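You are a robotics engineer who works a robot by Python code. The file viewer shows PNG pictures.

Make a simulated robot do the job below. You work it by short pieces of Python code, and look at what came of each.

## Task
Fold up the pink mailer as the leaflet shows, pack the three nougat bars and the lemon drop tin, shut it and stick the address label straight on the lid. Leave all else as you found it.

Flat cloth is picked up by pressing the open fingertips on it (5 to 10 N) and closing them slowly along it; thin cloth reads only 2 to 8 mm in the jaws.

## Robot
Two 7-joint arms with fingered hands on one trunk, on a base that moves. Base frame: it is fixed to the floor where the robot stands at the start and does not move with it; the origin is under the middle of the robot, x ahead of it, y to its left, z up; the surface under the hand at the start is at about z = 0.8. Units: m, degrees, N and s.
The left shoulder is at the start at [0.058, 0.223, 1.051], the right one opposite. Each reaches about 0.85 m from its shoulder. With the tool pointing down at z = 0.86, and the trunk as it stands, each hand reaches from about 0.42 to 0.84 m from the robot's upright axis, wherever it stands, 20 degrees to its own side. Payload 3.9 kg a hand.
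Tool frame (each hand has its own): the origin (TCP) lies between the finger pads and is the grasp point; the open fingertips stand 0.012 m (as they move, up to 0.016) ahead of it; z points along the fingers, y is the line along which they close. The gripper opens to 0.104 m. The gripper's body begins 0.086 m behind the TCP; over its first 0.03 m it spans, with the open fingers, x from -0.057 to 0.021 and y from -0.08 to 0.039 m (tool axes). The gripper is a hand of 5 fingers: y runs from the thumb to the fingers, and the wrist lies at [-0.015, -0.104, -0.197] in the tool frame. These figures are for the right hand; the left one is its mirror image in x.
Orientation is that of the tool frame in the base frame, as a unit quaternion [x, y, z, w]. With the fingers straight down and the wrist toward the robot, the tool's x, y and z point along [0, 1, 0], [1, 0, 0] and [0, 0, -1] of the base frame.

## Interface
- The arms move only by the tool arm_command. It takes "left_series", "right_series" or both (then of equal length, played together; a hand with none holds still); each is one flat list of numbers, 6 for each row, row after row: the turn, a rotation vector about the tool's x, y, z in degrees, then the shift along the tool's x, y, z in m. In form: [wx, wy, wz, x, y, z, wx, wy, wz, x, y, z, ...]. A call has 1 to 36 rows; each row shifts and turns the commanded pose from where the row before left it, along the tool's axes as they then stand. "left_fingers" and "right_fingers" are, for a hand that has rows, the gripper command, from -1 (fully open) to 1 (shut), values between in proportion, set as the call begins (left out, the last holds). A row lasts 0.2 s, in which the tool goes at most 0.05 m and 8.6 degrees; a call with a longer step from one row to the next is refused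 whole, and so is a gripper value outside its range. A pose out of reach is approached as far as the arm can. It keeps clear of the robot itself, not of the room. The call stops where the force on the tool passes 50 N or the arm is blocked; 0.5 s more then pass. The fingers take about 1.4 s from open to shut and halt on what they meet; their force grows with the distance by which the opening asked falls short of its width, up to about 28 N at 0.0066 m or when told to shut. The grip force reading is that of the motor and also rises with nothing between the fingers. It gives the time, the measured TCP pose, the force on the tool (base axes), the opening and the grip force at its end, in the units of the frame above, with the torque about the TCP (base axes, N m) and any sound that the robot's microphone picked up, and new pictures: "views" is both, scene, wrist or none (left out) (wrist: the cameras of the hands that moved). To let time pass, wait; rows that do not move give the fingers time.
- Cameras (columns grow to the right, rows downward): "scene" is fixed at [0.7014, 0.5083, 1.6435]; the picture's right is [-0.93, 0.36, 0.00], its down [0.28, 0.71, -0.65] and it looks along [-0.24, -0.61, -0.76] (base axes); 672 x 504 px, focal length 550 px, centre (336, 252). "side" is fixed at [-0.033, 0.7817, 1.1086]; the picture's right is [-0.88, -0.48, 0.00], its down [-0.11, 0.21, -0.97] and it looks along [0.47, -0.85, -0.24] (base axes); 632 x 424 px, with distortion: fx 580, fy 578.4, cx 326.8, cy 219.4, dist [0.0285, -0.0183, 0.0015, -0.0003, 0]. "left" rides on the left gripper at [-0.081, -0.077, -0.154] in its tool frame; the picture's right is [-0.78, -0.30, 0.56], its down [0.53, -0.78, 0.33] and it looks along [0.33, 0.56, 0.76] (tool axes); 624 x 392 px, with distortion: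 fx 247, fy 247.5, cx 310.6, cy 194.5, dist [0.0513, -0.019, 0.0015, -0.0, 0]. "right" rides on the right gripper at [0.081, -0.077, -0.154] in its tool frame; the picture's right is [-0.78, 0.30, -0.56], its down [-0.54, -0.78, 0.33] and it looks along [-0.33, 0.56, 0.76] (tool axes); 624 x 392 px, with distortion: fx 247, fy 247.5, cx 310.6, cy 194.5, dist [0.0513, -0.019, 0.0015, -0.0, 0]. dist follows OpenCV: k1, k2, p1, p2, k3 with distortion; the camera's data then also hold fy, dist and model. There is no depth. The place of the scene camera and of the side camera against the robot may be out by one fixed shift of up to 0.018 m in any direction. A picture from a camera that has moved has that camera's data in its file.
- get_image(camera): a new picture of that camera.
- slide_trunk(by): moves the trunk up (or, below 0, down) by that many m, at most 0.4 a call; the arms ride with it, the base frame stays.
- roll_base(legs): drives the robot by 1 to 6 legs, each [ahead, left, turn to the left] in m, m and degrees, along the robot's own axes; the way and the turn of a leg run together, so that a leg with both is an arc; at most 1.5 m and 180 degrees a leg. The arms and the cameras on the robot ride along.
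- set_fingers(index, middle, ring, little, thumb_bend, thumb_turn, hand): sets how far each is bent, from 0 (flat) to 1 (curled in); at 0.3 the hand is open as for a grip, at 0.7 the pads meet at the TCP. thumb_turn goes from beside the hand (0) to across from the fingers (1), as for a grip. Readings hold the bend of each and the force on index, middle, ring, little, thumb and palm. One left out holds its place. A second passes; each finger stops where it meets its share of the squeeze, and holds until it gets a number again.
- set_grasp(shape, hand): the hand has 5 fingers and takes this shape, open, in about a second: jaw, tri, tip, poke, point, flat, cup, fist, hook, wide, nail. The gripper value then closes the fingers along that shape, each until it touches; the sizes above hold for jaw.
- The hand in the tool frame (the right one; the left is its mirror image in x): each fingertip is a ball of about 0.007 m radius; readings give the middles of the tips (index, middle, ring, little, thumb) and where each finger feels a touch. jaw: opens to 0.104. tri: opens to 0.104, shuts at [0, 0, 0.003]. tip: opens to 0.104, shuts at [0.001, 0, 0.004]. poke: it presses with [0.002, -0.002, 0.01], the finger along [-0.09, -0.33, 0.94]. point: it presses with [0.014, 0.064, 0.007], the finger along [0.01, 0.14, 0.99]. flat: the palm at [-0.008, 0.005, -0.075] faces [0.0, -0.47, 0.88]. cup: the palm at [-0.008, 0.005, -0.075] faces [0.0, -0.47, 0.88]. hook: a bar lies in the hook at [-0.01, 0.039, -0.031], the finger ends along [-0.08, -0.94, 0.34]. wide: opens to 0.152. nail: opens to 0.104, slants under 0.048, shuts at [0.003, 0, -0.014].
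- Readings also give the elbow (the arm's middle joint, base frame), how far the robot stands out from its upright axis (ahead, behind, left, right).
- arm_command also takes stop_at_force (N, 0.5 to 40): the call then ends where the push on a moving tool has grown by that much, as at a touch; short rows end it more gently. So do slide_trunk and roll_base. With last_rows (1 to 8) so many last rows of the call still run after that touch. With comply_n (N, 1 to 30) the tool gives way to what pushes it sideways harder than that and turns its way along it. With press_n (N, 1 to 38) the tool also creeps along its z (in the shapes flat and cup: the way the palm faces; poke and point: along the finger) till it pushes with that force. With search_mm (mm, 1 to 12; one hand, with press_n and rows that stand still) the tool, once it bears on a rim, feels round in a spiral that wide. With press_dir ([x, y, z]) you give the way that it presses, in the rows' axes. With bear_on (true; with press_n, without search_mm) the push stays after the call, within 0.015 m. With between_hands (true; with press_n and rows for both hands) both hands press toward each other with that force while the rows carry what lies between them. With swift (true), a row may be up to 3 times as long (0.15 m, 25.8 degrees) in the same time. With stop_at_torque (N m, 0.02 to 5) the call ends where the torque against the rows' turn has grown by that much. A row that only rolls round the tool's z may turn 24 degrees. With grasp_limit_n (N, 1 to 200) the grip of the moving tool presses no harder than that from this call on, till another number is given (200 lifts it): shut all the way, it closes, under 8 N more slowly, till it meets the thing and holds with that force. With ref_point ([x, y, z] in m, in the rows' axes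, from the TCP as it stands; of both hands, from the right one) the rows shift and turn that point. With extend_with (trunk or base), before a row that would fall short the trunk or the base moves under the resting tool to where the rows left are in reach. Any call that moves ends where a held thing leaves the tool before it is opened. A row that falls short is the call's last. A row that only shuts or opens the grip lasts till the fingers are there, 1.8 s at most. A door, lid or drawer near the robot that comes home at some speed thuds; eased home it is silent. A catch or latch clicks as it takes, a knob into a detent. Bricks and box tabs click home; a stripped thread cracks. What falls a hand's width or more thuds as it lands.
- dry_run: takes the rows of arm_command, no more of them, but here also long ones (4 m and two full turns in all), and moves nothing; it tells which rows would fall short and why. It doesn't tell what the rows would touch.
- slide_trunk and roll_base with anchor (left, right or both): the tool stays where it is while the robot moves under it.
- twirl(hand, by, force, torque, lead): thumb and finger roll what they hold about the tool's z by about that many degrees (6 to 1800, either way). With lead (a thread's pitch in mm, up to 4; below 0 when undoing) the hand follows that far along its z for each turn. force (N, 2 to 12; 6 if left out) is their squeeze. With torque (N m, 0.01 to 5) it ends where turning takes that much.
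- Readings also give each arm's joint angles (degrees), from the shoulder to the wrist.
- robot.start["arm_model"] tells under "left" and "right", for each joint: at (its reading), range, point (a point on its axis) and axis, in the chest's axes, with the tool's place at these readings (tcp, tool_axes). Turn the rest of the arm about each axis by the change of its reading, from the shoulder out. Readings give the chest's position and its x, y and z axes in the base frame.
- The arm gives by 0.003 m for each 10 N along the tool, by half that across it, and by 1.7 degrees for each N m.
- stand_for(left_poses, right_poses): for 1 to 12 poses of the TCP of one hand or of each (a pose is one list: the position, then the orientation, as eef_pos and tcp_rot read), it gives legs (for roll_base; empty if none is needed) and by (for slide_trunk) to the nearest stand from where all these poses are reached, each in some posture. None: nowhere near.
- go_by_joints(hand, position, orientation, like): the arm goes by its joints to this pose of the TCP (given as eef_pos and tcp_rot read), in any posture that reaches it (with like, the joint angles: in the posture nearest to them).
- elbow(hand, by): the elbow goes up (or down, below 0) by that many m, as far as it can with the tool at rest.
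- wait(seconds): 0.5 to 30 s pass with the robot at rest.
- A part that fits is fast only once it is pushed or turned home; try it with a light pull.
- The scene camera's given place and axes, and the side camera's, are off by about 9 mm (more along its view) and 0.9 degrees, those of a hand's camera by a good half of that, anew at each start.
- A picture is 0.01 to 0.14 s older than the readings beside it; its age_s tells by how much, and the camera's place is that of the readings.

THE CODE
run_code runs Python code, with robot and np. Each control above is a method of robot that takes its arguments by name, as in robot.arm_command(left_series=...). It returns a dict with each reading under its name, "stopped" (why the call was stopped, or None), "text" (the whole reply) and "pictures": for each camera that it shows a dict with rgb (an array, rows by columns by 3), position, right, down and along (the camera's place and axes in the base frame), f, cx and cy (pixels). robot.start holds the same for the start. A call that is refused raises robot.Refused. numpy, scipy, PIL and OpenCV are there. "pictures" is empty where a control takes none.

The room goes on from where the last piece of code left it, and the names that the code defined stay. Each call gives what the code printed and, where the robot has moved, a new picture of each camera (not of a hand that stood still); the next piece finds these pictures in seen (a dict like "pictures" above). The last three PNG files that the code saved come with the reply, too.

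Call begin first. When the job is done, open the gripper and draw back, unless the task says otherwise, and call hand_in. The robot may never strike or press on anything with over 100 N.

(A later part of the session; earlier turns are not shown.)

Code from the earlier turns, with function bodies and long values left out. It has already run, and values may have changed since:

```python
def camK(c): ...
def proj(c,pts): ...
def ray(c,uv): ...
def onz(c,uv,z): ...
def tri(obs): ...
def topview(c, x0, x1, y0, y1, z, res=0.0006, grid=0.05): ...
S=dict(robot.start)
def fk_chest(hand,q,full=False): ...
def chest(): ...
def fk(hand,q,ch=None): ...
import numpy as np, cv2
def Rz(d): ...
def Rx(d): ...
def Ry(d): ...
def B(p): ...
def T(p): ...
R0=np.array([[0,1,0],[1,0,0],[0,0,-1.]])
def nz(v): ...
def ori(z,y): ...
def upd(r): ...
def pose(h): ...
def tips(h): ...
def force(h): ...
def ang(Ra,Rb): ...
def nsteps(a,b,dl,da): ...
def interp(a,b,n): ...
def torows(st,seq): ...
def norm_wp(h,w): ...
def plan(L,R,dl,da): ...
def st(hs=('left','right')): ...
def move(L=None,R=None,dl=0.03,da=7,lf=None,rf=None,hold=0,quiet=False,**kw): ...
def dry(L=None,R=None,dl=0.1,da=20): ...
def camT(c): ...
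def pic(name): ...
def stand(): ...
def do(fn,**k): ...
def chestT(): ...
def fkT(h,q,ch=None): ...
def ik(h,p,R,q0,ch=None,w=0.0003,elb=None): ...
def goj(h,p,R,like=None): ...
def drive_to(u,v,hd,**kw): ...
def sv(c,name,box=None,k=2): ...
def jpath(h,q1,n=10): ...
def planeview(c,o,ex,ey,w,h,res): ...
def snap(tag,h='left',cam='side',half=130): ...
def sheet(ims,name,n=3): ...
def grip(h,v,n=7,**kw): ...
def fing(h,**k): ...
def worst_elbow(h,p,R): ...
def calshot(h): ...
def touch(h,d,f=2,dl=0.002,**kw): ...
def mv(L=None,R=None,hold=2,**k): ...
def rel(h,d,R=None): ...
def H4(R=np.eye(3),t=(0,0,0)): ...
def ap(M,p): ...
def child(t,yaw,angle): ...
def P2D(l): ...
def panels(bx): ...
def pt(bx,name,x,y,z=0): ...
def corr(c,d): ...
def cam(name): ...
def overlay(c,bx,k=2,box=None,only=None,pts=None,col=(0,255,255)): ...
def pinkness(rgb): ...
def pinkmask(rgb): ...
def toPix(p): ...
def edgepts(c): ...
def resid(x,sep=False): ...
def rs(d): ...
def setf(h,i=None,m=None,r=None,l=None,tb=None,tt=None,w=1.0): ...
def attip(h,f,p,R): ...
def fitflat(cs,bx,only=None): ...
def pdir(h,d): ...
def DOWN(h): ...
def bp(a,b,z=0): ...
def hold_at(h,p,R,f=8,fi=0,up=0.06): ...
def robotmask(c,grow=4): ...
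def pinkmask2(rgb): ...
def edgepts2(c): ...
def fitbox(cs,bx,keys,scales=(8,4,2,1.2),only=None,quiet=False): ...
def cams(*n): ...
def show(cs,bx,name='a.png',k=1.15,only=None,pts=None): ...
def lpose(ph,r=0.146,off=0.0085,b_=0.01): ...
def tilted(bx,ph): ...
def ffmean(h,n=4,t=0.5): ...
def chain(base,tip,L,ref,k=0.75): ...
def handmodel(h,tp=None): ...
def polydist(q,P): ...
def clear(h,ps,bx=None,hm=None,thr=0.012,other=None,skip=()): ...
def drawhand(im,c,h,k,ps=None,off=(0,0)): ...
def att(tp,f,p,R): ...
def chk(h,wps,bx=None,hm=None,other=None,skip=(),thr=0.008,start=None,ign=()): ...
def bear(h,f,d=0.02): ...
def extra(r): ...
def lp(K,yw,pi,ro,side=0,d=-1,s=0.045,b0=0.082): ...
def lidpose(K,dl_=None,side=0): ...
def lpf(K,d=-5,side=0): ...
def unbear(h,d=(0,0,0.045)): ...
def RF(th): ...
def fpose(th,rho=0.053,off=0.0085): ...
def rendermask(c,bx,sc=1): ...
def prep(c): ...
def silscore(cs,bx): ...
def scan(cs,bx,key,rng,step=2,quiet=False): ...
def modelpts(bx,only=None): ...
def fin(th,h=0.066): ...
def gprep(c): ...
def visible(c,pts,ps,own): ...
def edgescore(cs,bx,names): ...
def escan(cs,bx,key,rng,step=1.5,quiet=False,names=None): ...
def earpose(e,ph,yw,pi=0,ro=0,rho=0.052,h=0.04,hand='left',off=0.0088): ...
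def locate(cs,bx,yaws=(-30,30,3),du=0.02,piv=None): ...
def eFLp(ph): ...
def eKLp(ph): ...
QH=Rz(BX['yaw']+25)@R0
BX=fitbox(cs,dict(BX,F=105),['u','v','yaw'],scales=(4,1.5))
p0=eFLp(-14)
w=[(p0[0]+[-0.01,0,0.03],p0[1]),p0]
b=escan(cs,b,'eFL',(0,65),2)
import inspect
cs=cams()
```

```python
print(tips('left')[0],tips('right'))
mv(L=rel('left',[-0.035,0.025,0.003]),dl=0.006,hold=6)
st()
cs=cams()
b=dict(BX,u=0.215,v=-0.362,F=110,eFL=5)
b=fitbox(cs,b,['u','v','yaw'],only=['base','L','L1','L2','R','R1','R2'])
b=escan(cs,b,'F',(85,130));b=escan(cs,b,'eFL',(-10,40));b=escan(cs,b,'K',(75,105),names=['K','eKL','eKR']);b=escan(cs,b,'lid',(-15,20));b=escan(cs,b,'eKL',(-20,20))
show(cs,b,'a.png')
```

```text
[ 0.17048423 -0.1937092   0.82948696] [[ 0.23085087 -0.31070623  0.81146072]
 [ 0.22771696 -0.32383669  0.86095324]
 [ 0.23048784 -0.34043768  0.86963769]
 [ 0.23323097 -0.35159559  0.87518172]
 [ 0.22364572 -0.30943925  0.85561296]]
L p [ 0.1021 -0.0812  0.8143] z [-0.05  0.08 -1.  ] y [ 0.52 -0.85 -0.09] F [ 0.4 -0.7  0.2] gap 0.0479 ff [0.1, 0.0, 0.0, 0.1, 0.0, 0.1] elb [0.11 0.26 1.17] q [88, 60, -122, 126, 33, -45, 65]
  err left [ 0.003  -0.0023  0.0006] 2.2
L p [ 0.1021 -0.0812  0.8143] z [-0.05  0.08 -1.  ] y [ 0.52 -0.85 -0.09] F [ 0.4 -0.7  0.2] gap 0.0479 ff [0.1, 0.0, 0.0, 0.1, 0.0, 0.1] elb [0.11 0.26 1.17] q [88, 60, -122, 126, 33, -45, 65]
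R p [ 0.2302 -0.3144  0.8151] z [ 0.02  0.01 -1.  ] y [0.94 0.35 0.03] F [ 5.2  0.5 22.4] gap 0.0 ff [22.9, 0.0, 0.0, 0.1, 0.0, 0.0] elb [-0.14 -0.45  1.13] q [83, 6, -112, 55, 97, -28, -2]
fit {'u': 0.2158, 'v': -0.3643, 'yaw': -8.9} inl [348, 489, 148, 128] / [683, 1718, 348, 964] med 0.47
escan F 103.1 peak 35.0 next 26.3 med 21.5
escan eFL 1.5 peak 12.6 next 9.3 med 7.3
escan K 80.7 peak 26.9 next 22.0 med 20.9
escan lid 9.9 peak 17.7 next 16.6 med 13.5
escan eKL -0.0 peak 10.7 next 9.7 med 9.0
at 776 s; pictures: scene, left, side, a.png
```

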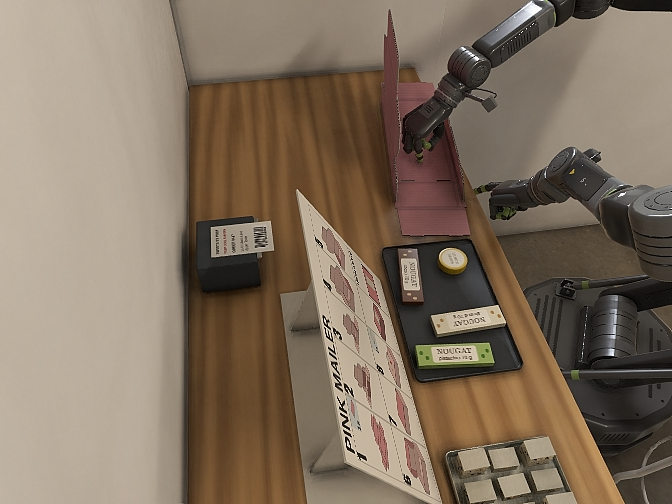

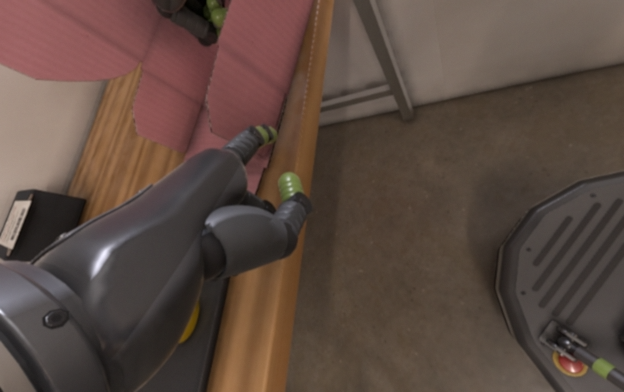

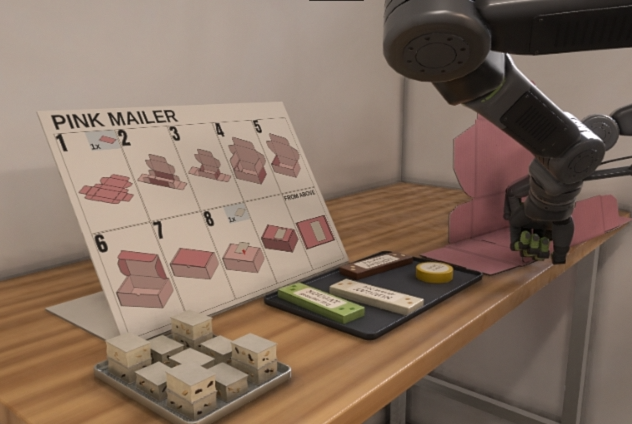

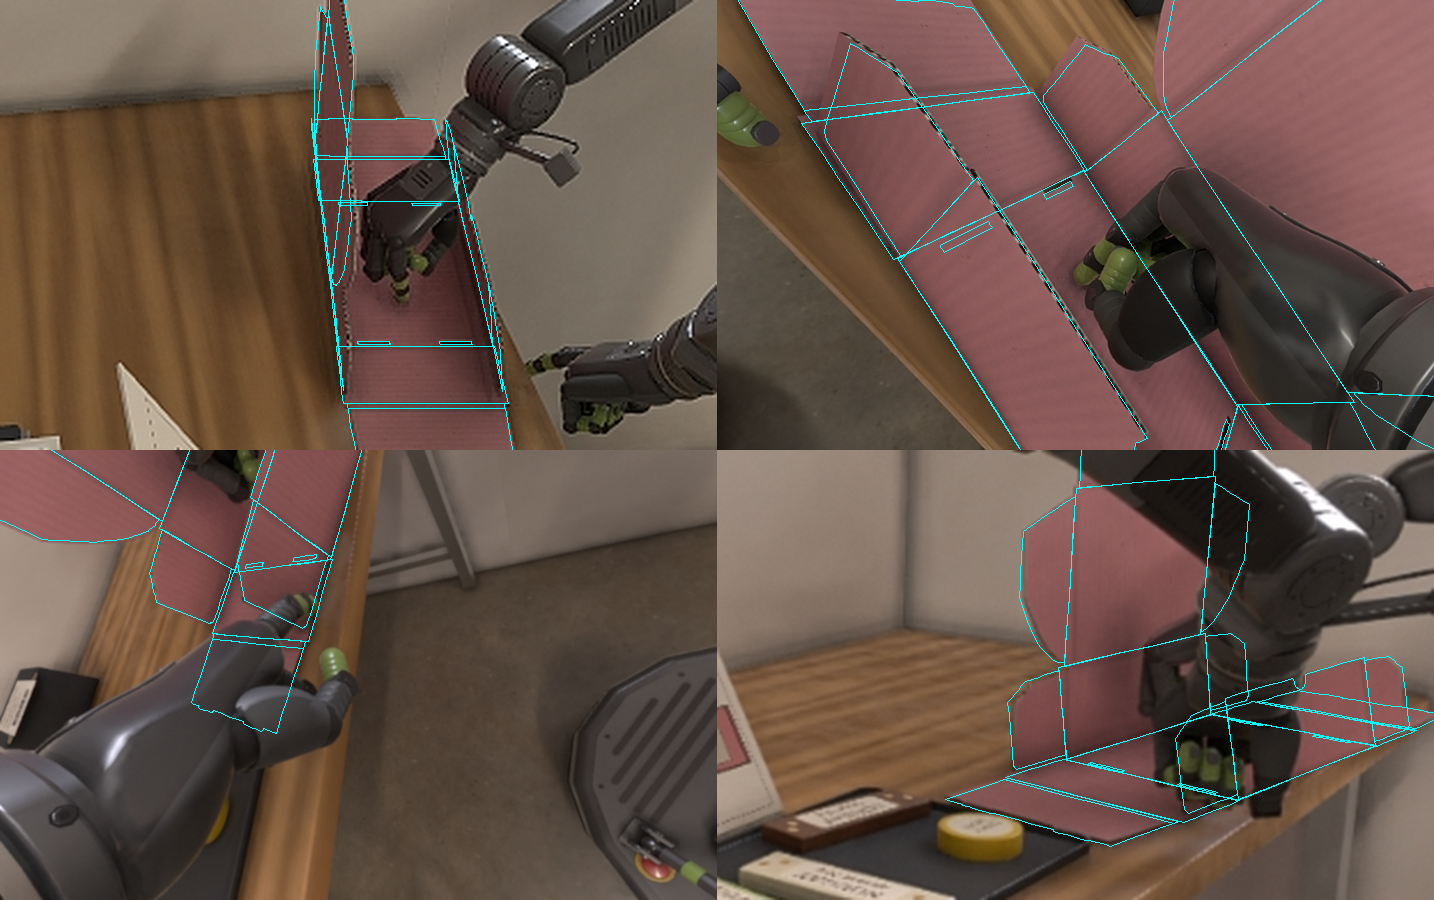

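```python
BX=dict(b);BX['eFL']=0
unbear('right',(0,0,0.05))
Rg=Rz(BX['yaw'])@R0
w=[rel('right',[0,0,0.06]),(pt(BX,'F',0.045,-0.02,0)+[0.005,0,0.075],Rg)]
print(w[1][0])
chk('right',w,BX,other=pose('left'))
mv(R=w)
do('set_grasp',shape='jaw',hand='right')
grip('right',0.1,6);st(['right']);print(np.round(S['right_fingertips'],4))
cs=cams()
b=fitbox(cs,BX,['u','v','yaw'],only=['base','L','L1','L2','R','R1','R2'])
b=escan(cs,b,'F',(85,130));b=escan(cs,b,'eFL',(-20,30));b=escan(cs,b,'K',(70,105),names=['K','eKL','eKR']);b=escan(cs,b,'lid',(-15,20));b=escan(cs,b,'eKL',(-20,20))
show(cs,b,'a.png')
```

```text
[ 0.15741992 -0.33419018  0.92032664]
chk right ok
R p [ 0.1588 -0.3366  0.9218] z [ 0. -0. -1.] y [ 0.99 -0.15  0.  ] F [-0.4 -0.5  0.5] gap 0.0 ff [0.0, 0.0, 0.0, 0.0, 0.0, 0.0] elb [-0.17 -0.5   1.24] q [103, 17, -118, 92, 63, -46, 71]
  err right [ 0.0014 -0.0024  0.0015] 0.3
R p [ 0.1588 -0.3365  0.9217] z [ 0. -0. -1.] y [ 0.99 -0.15  0.  ] F [ 0.4  0.2 -0.6] gap 0.0469 ff [0.0, 0.0, 0.1, 0.1, 0.1, 0.0] elb [-0.17 -0.5   1.24] q [103, 17, -118, 92, 63, -46, 70]
[[ 0.006   0.0301  0.0042]
 [-0.0115  0.0309  0.0041]
 [-0.0267  0.0323 -0.0004]
 [-0.0417  0.0328 -0.0117]
 [-0.0001 -0.0317  0.0035]]
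fit {'u': 0.219, 'v': -0.3601, 'yaw': -8.6} inl [301, 612, 160, 131] / [556, 1384, 328, 923] med 0.58
escan F 102.0 peak 40.3 next 29.2 med 27.3
escan eFL 0.0 peak 13.6 next 9.4 med 7.2
escan K 84.2 peak 23.8 next 22.4 med 17.4
escan lid 6.1 peak 28.1 next 16.2 med 15.2
escan eKL 3.2 peak 11.4 next 9.6 med 7.8
at 783 s; pictures: scene, right, side, a.png
```

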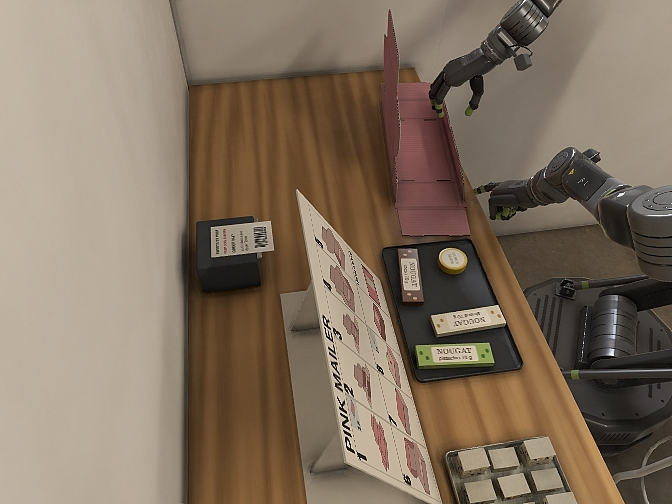

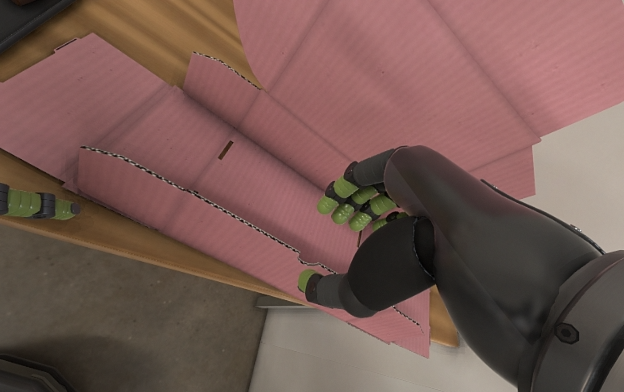

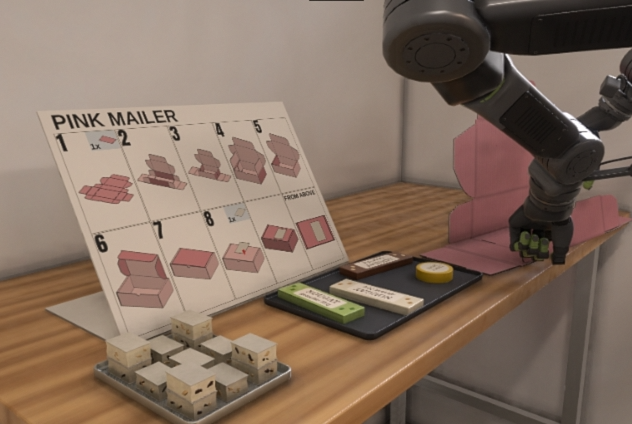

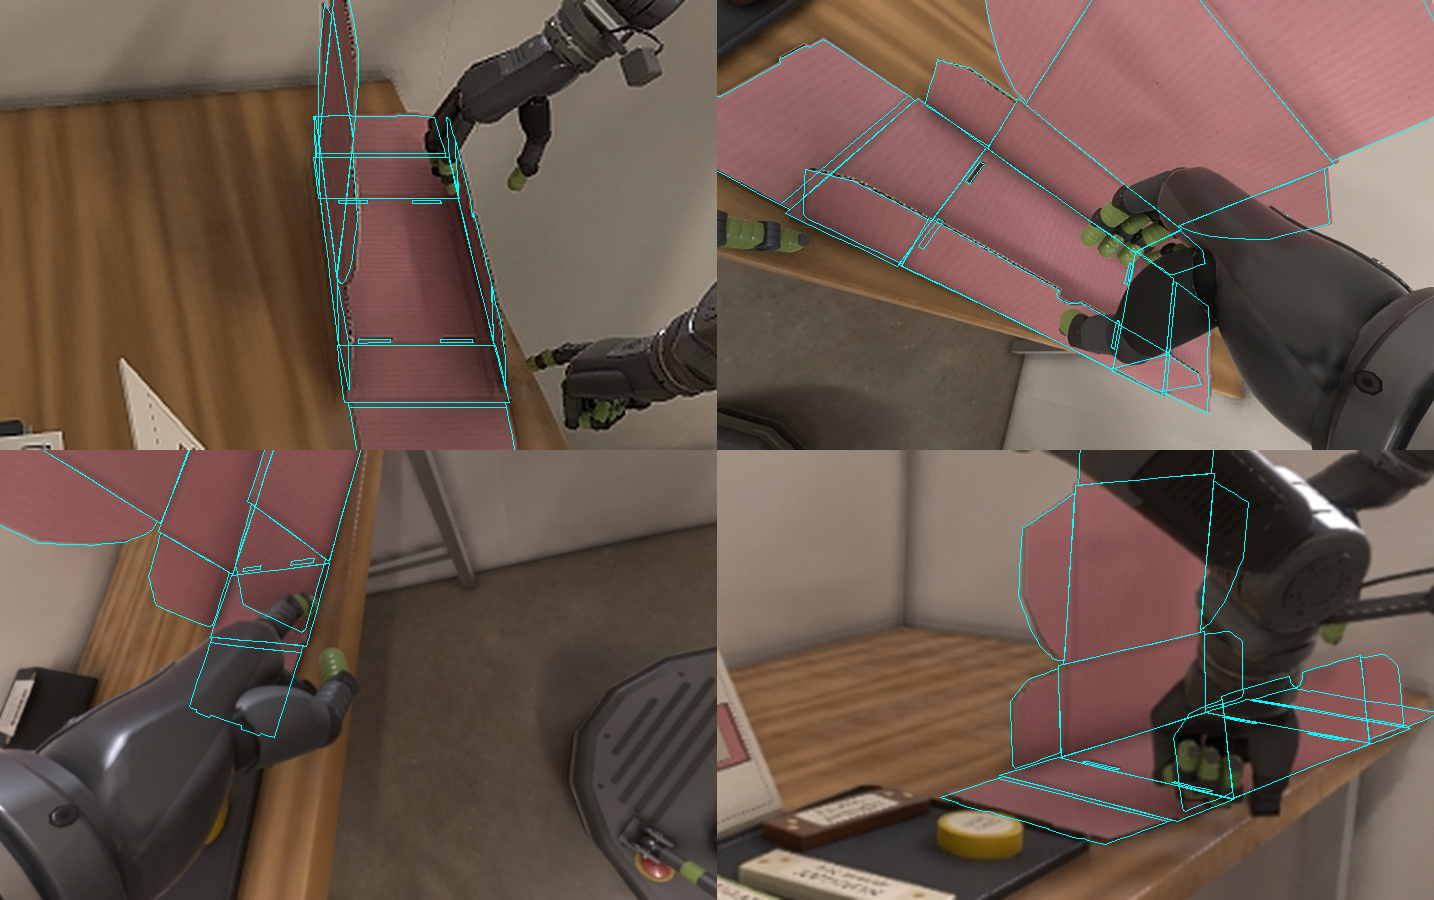

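```python
BX=dict(b,eKL=0)
def meas(keys='pose',cs=None,rng=20,img='a.png',only=None,names=None):
    global BX,CS
    CS=cs=cs or cams();b=dict(BX)
    for k in keys.split():
        if k=='pose':
            fl=['base']+[n for s in 'LR' if abs(b.get(s,0))<3 for n in(s,s+'1',s+'2')]
            b=fitbox(cs,b,['u','v','yaw'],only=fl if len(fl)>4 else None)
        elif k=='all': b=fitbox(cs,b,['u','v','yaw'])
        else:
            r=rng
            if ':' in k: k,r=k.split(':');r=float(r)
            b=escan(cs,b,k,(b.get(k,0)-r,b.get(k,0)+r),names={'K':['K','eKL','eKR']}.get(k))
    BX=b
    if img: show(cs,b,img,only=only)
    return cs
Rg=Rz(BX['yaw'])@R0
P=pt(BX,'F',0.052,-0.025,0)
w=[(P+[0,0,0.05],Rg),(P,Rg)]
chk('right',w,BX,other=pose('left'))
mv(R=w,dl=0.015)
grip('right',1,10,grasp_limit_n=20);st(['right'])
meas('pose F K')
```

```text
chk right ok
R p [ 0.1564 -0.3263  0.8508] z [ 0. -0. -1.] y [ 0.99 -0.15  0.  ] F [ 0.1  1.2 -1. ] gap 0.0469 ff [0.0, 0.0, 0.1, 0.0, 0.1, 0.0] elb [-0.16 -0.49  1.19] q [95, 14, -120, 88, 52, -44, 78]
R p [ 0.1565 -0.3259  0.8504] z [ 0. -0. -1.] y [ 0.99 -0.15  0.  ] F [-1.1  0.5 -0.2] gap 0.0 ff [9.9, 5.8, 1.2, 0.6, 17.5, 0.0] elb [-0.16 -0.48  1.19] q [95, 14, -120, 88, 52, -43, 77]
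fit {'u': 0.2181, 'v': -0.367, 'yaw': -15.9} inl [241, 557, 81, 105] / [426, 1393, 316, 936] med 0.72
escan F 96.5 peak 37.5 next 25.6 med 23.6
escan K 90.1 peak 26.0 next 21.3 med 16.8
at 790 s; pictures: scene, right, side, a.png
```

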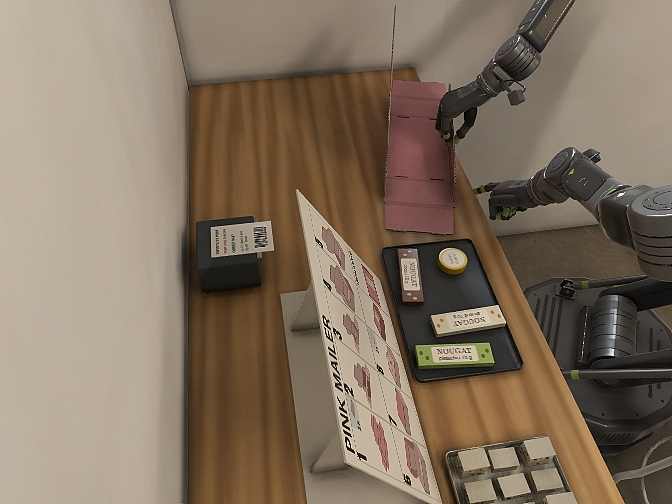

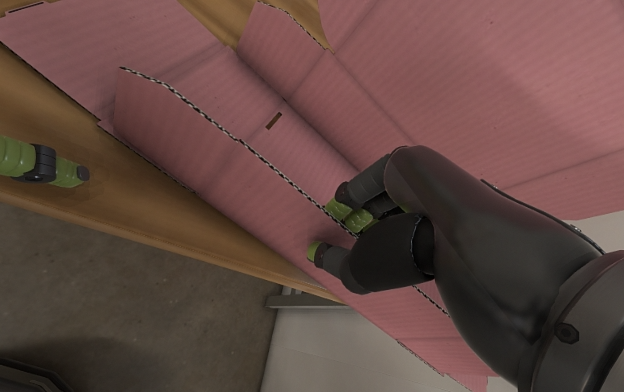

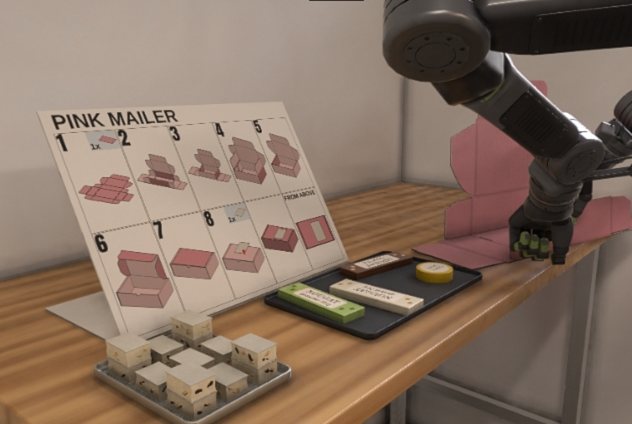

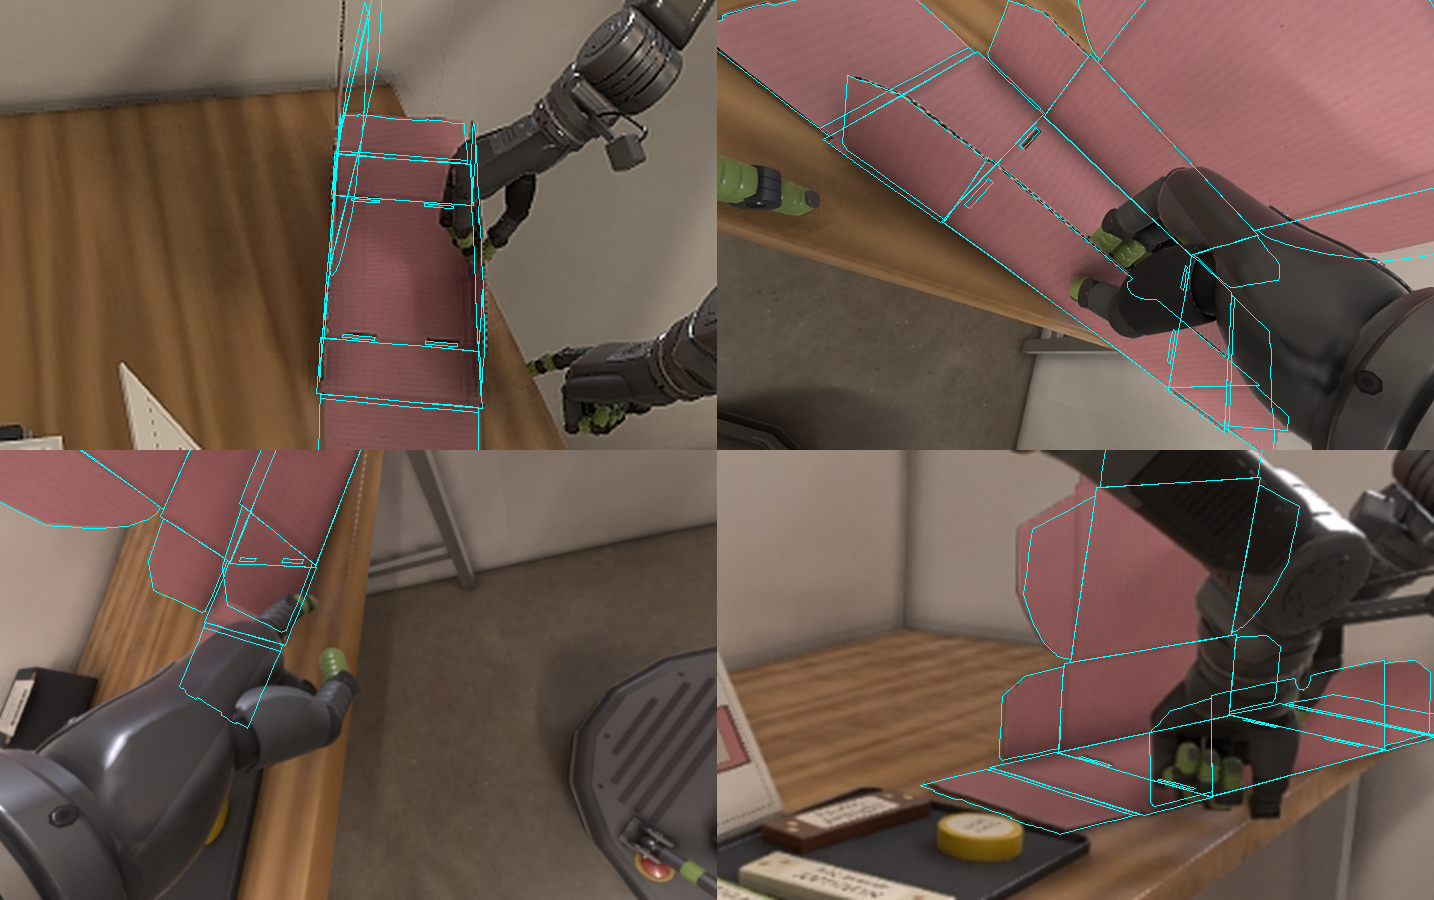

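```python
def rotabout(ps,c,Q): return (np.array(c)+Q@(ps[0]-np.array(c)),Q@ps[1])
def boxrot(bx,c,dy,dp=(0,0)):
    p=np.array(c[:2])+Rz(dy)[:2,:2]@(np.array([bx['u'],bx['v']])-np.array(c[:2]))+np.array(dp[:2]);return dict(bx,u=p[0],v=p[1],yaw=bx['yaw']+dy)
c0=bp(-0.0775,0.025)
w1=rotabout(pose('right'),c0,Rz(5));BX=boxrot(BX,c0,5)
Qy=Rz(BX['yaw'])@Ry(-11)@Rz(-BX['yaw'])
w2=rotabout(w1,c0,Qy)
chk('right',[w1,w2],None,other=pose('left'))
mv(R=[w1,w2],da=2.5,hold=4)
BX['F']=88;BX['lid']=2
meas('pose F K lid')
```

```text
chk right ok
R p [ 0.1475 -0.3221  0.8519] z [ 0.18 -0.04 -0.98] y [ 0.98 -0.06  0.18] F [-0.2 -0.1 -1.4] gap 0.0 ff [11.1, 6.0, 1.0, 0.0, 18.2, 0.0] elb [-0.18 -0.51  1.17] q [91, 20, -118, 98, 28, -46, 87]
fit {'u': 0.2149, 'v': -0.3639, 'yaw': -14.1} inl [307, 675, 148, 113] / [481, 1373, 319, 894] med 0.55
escan F 90.9 peak 40.3 next 30.7 med 29.8
escan K 91.2 peak 25.7 next 22.5 med 17.7
escan lid -4.2 peak 28.4 next 13.2 med 11.8
at 792 s; pictures: scene, right, side, a.png
```

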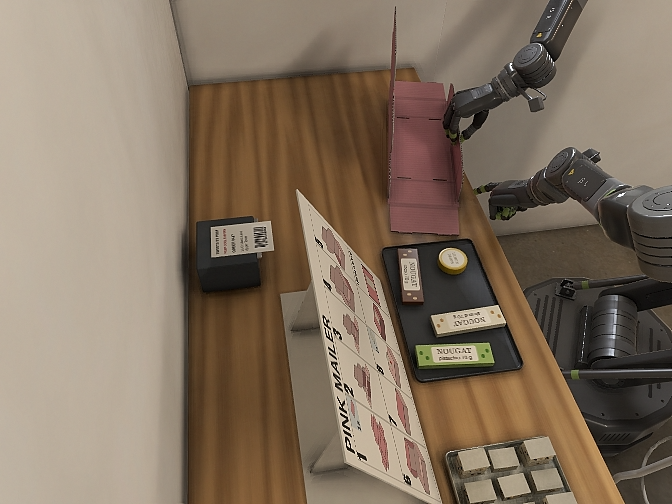

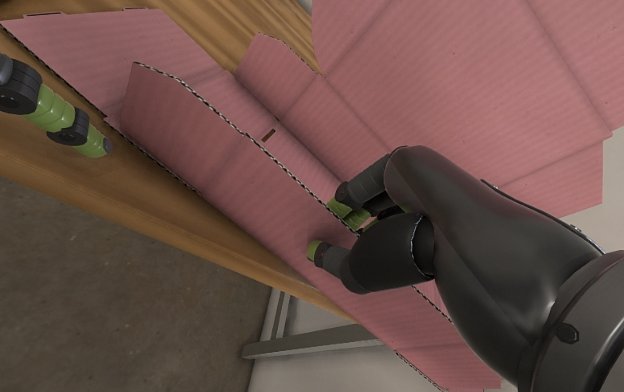

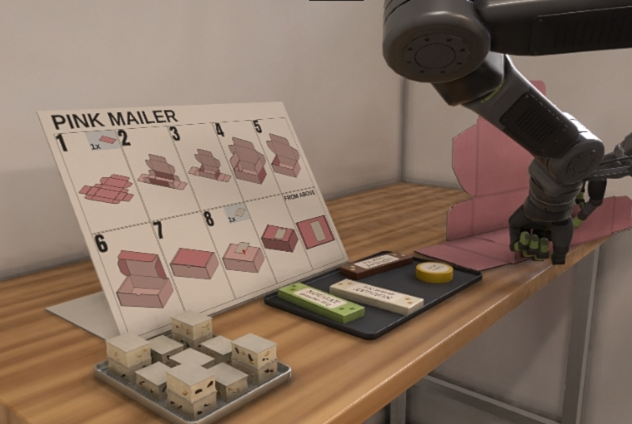

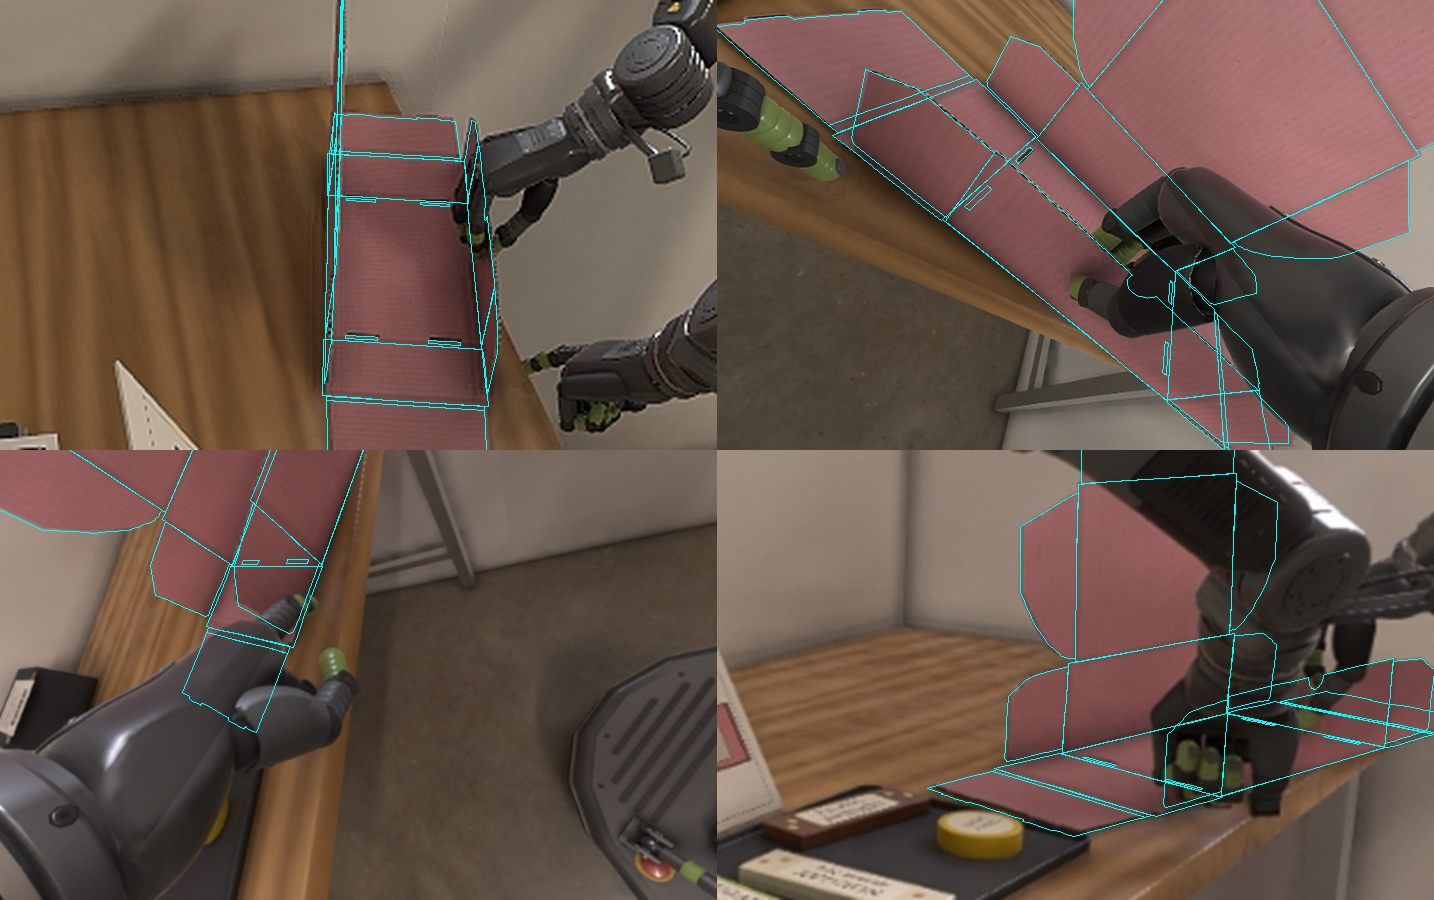

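```python
grip('right',1,4,grasp_limit_n=200)
z0=pose('right')[0][2]
mv(R=rel('right',[0,0,0]),hold=6,press_n=10,press_dir=DOWN('right'),bear_on=True)
d=Rz(BX['yaw'])@np.array([-0.005,0,0])
mv(R=rel('right',d),dl=0.002,hold=3,press_n=10,press_dir=DOWN('right'),bear_on=True)
print('dz',pose('right')[0][2]-z0)
meas('pose F K lid')
for ph in(0,45,90,125):
    p,R=earpose('eFL',ph,np.interp(ph,[0,130],[-40,-80]),pi=5,h=0.03,rho=0.055);print(ph,p.round(3),clear('left',(p,R),dict(BX,eFL=ph),other=pose('right')))
```

```text
R p [ 0.1483 -0.3225  0.85  ] z [ 0.19 -0.04 -0.98] y [ 0.98 -0.06  0.19] F [-0.3 -1.6  8.7] gap 0.0 ff [14.7, 12.1, 1.5, 0.0, 28.9, 0.1] elb [-0.19 -0.51  1.17] q [90, 20, -118, 97, 27, -46, 87]
  err right [ 0.0008 -0.0006 -0.0019] 0.6
R p [ 0.1432 -0.3201  0.8499] z [ 0.19 -0.04 -0.98] y [ 0.98 -0.06  0.2 ] F [-0.2 -1.2  8.3] gap 0.0 ff [15.9, 11.0, 1.4, 0.0, 26.4, 0.0] elb [-0.19 -0.51  1.16] q [90, 20, -117, 98, 26, -46, 88]
dz -0.0020000000000000018
fit {'u': 0.214, 'v': -0.3686, 'yaw': -17.0} inl [221, 655, 194, 116] / [433, 1386, 345, 924] med 0.51
escan F 86.1 peak 39.4 next 29.1 med 28.7
escan K 88.8 peak 25.9 next 22.1 med 19.1
escan lid 1.6 peak 27.0 next 14.4 med 12.2
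0 [ 0.137 -0.088  0.814] [(1, 'indexD', 'eFL'), (8, 'indexM', 'eFL')]
45 [ 0.197 -0.102  0.817] [(1, 'indexD', 'eFL'), (12, 'indexM', 'eFL')]
90 [ 0.231 -0.141  0.818] [(1, 'indexD', 'eFL')]
125 [ 0.235 -0.173  0.818] [(1, 'indexD', 'eFL'), (10, 'indexM', 'eFL')]
at 796 s; pictures: scene, right, side, a.png
```

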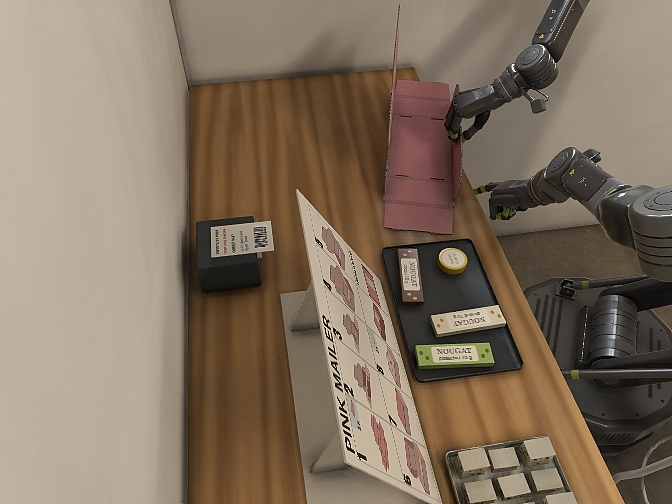

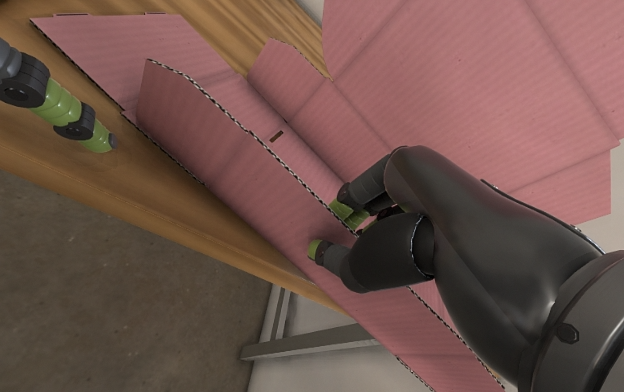

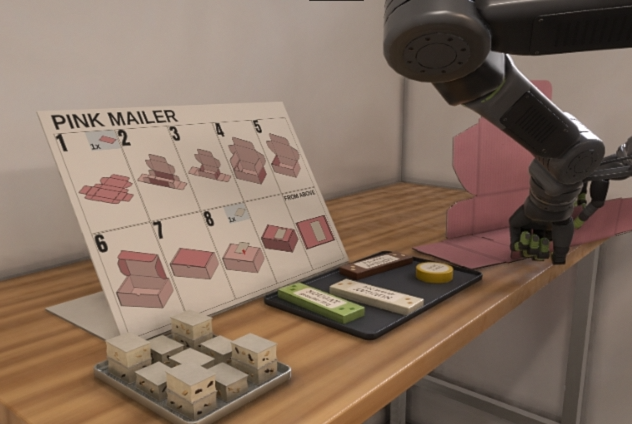

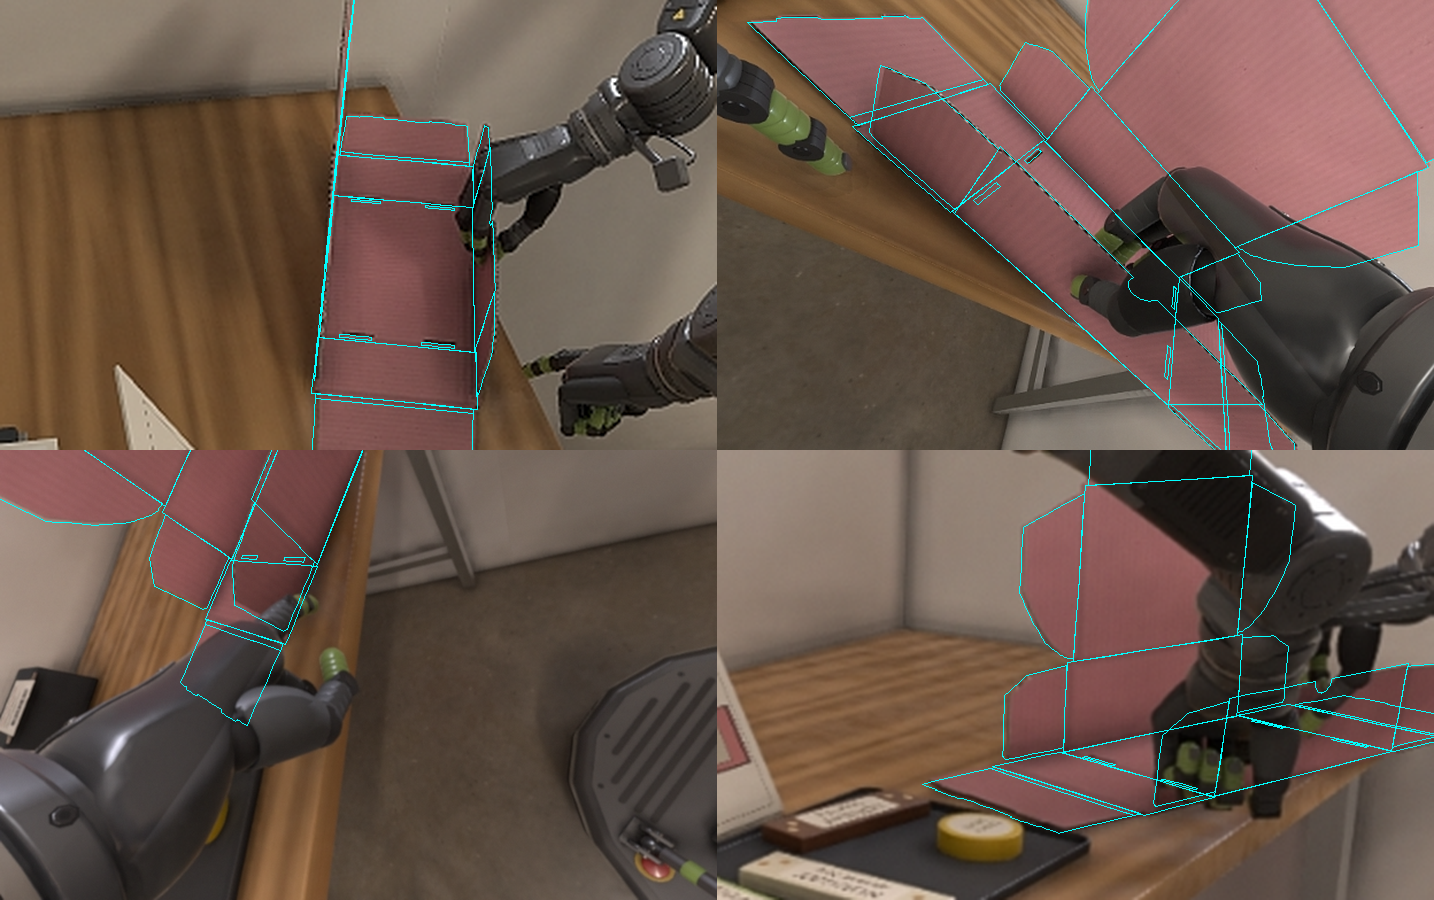

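```python
def eFLp(ph): return earpose('eFL',ph,np.interp(ph,[0,130],[-38,-72]),pi=5,h=0.031,rho=0.056)
phs=[-12,0,12,25,38,50]
w=[eFLp(p) for p in phs]
chk('left',w+[eFLp(p) for p in(70,90,110,128)],[dict(BX,eFL=max(0,p)) for p in phs+[70,90,110,128]],other=pose('right'),ign=('indexD','indexM'))
mv(L=w[0],dl=0.012,quiet=True)
mv(L=w[1:],dl=0.005,stop_at_force=5)
st(['right'])
BX['eFL']=45
meas('pose F eFL:35')
```

```text
chk left ok
L p [ 0.1936 -0.106   0.8192] z [-0.04  0.08 -1.  ] y [ 0.37 -0.92 -0.09] F [0.2 0.3 0.3] gap 0.0454 ff [0.6, 0.0, 0.0, 0.1, 0.0, 0.0] elb [0.13 0.24 1.18] q [94, 55, -123, 106, 66, -30, 27]
  err left [-0.002   0.0004  0.0013] 0.5
R p [ 0.1432 -0.3201  0.8499] z [ 0.19 -0.04 -0.98] y [ 0.98 -0.06  0.19] F [ 0.4 -2.8  9.3] gap 0.0 ff [18.1, 10.0, 1.1, 0.0, 27.5, 0.0] elb [-0.19 -0.51  1.17] q [90, 20, -117, 99, 26, -46, 88]
fit {'u': 0.2129, 'v': -0.3709, 'yaw': -17.1} inl [272, 504, 146, 178] / [444, 1207, 425, 1070] med 0.51
escan F 85.9 peak 42.6 next 31.5 med 29.8
escan eFL 42.1 peak 12.5 next 10.4 med 7.1
at 802 s; pictures: scene, left, side, a.png
```

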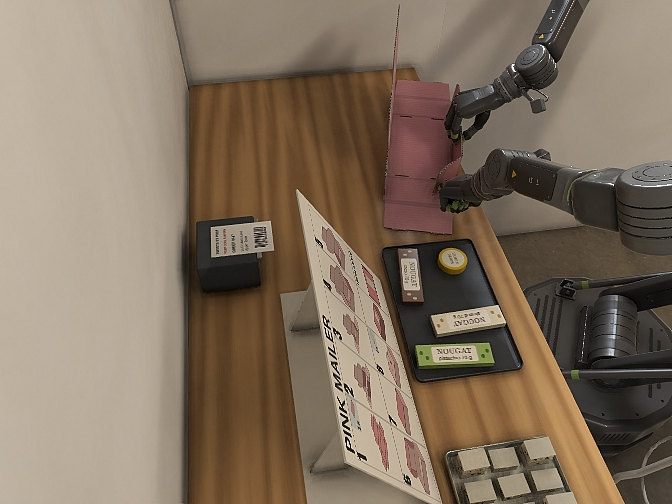

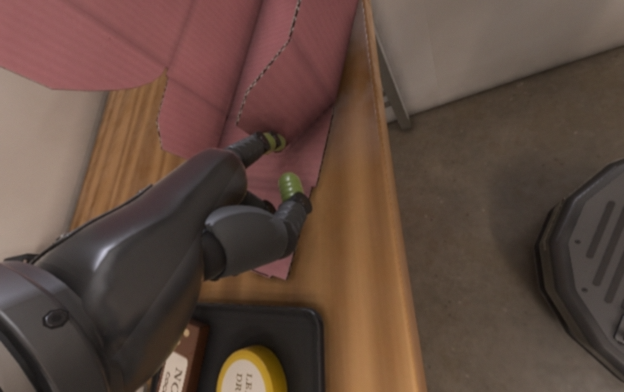

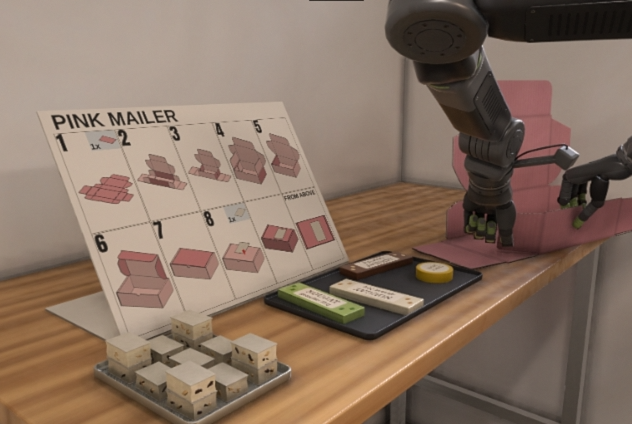

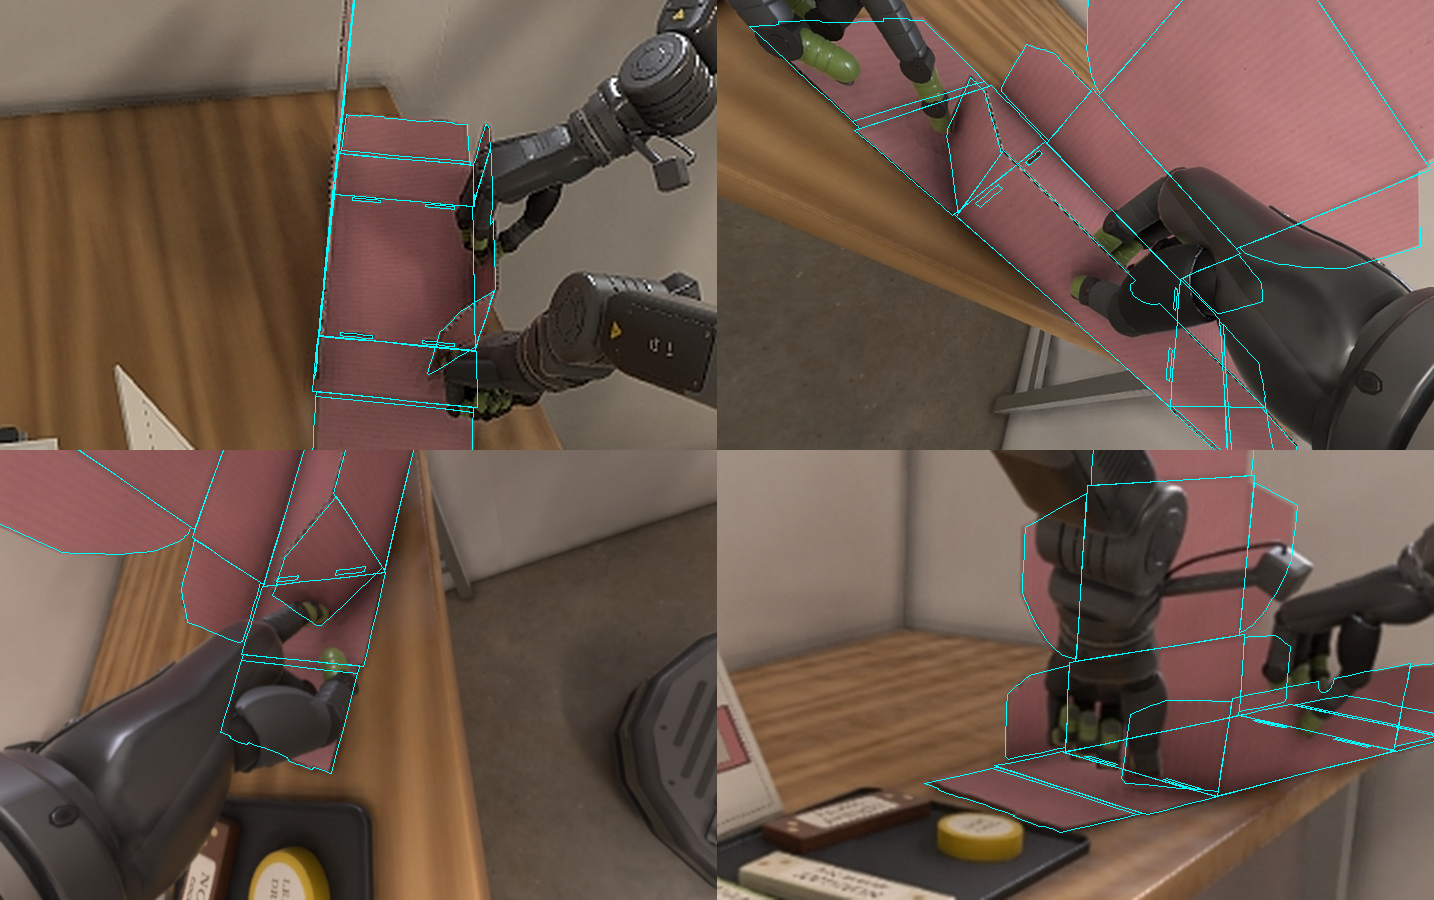

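```python
mv(L=[eFLp(p) for p in(62,75,88,100,112,122,130)],dl=0.005,stop_at_force=5)
BX['eFL']=124
meas('eFL:25',img='b.png')
do('wait',seconds=8)
mv(L=[eFLp(p) for p in(115,100,88,75)],dl=0.008,hold=4)
BX['eFL']=98
meas('pose F eFL:30')
```

```text
L p [ 0.2168 -0.183   0.8226] z [ 0.    0.09 -1.  ] y [ 0.02 -1.   -0.09] F [ 1.   0.6 -0.2] gap 0.041 ff [1.2, 0.0, 0.0, 0.0, 0.1, 0.1] elb [0.14 0.16 1.16] q [89, 42, -114, 87, 101, -33, -21]
escan eFL 139.9 peak 11.8 next 8.6 med 7.2
L p [ 0.2053 -0.1308  0.8189] z [-0.03  0.09 -1.  ] y [ 0.26 -0.96 -0.09] F [ 0.4 -0.   0.1] gap 0.0491 ff [0.1, 0.0, 0.1, 0.0, 0.0, 0.1] elb [0.14 0.21 1.18] q [94, 50, -123, 100, 79, -28, 12]
fit {'u': 0.2134, 'v': -0.3712, 'yaw': -17.2} inl [244, 560, 310, 165] / [427, 1165, 701, 1059] med 0.58
escan F 83.9 peak 38.9 next 28.1 med 26.3
escan eFL 105.5 peak 9.5 next 6.9 med 6.0
at 820 s; pictures: scene, left, side, b.png, a.png
```

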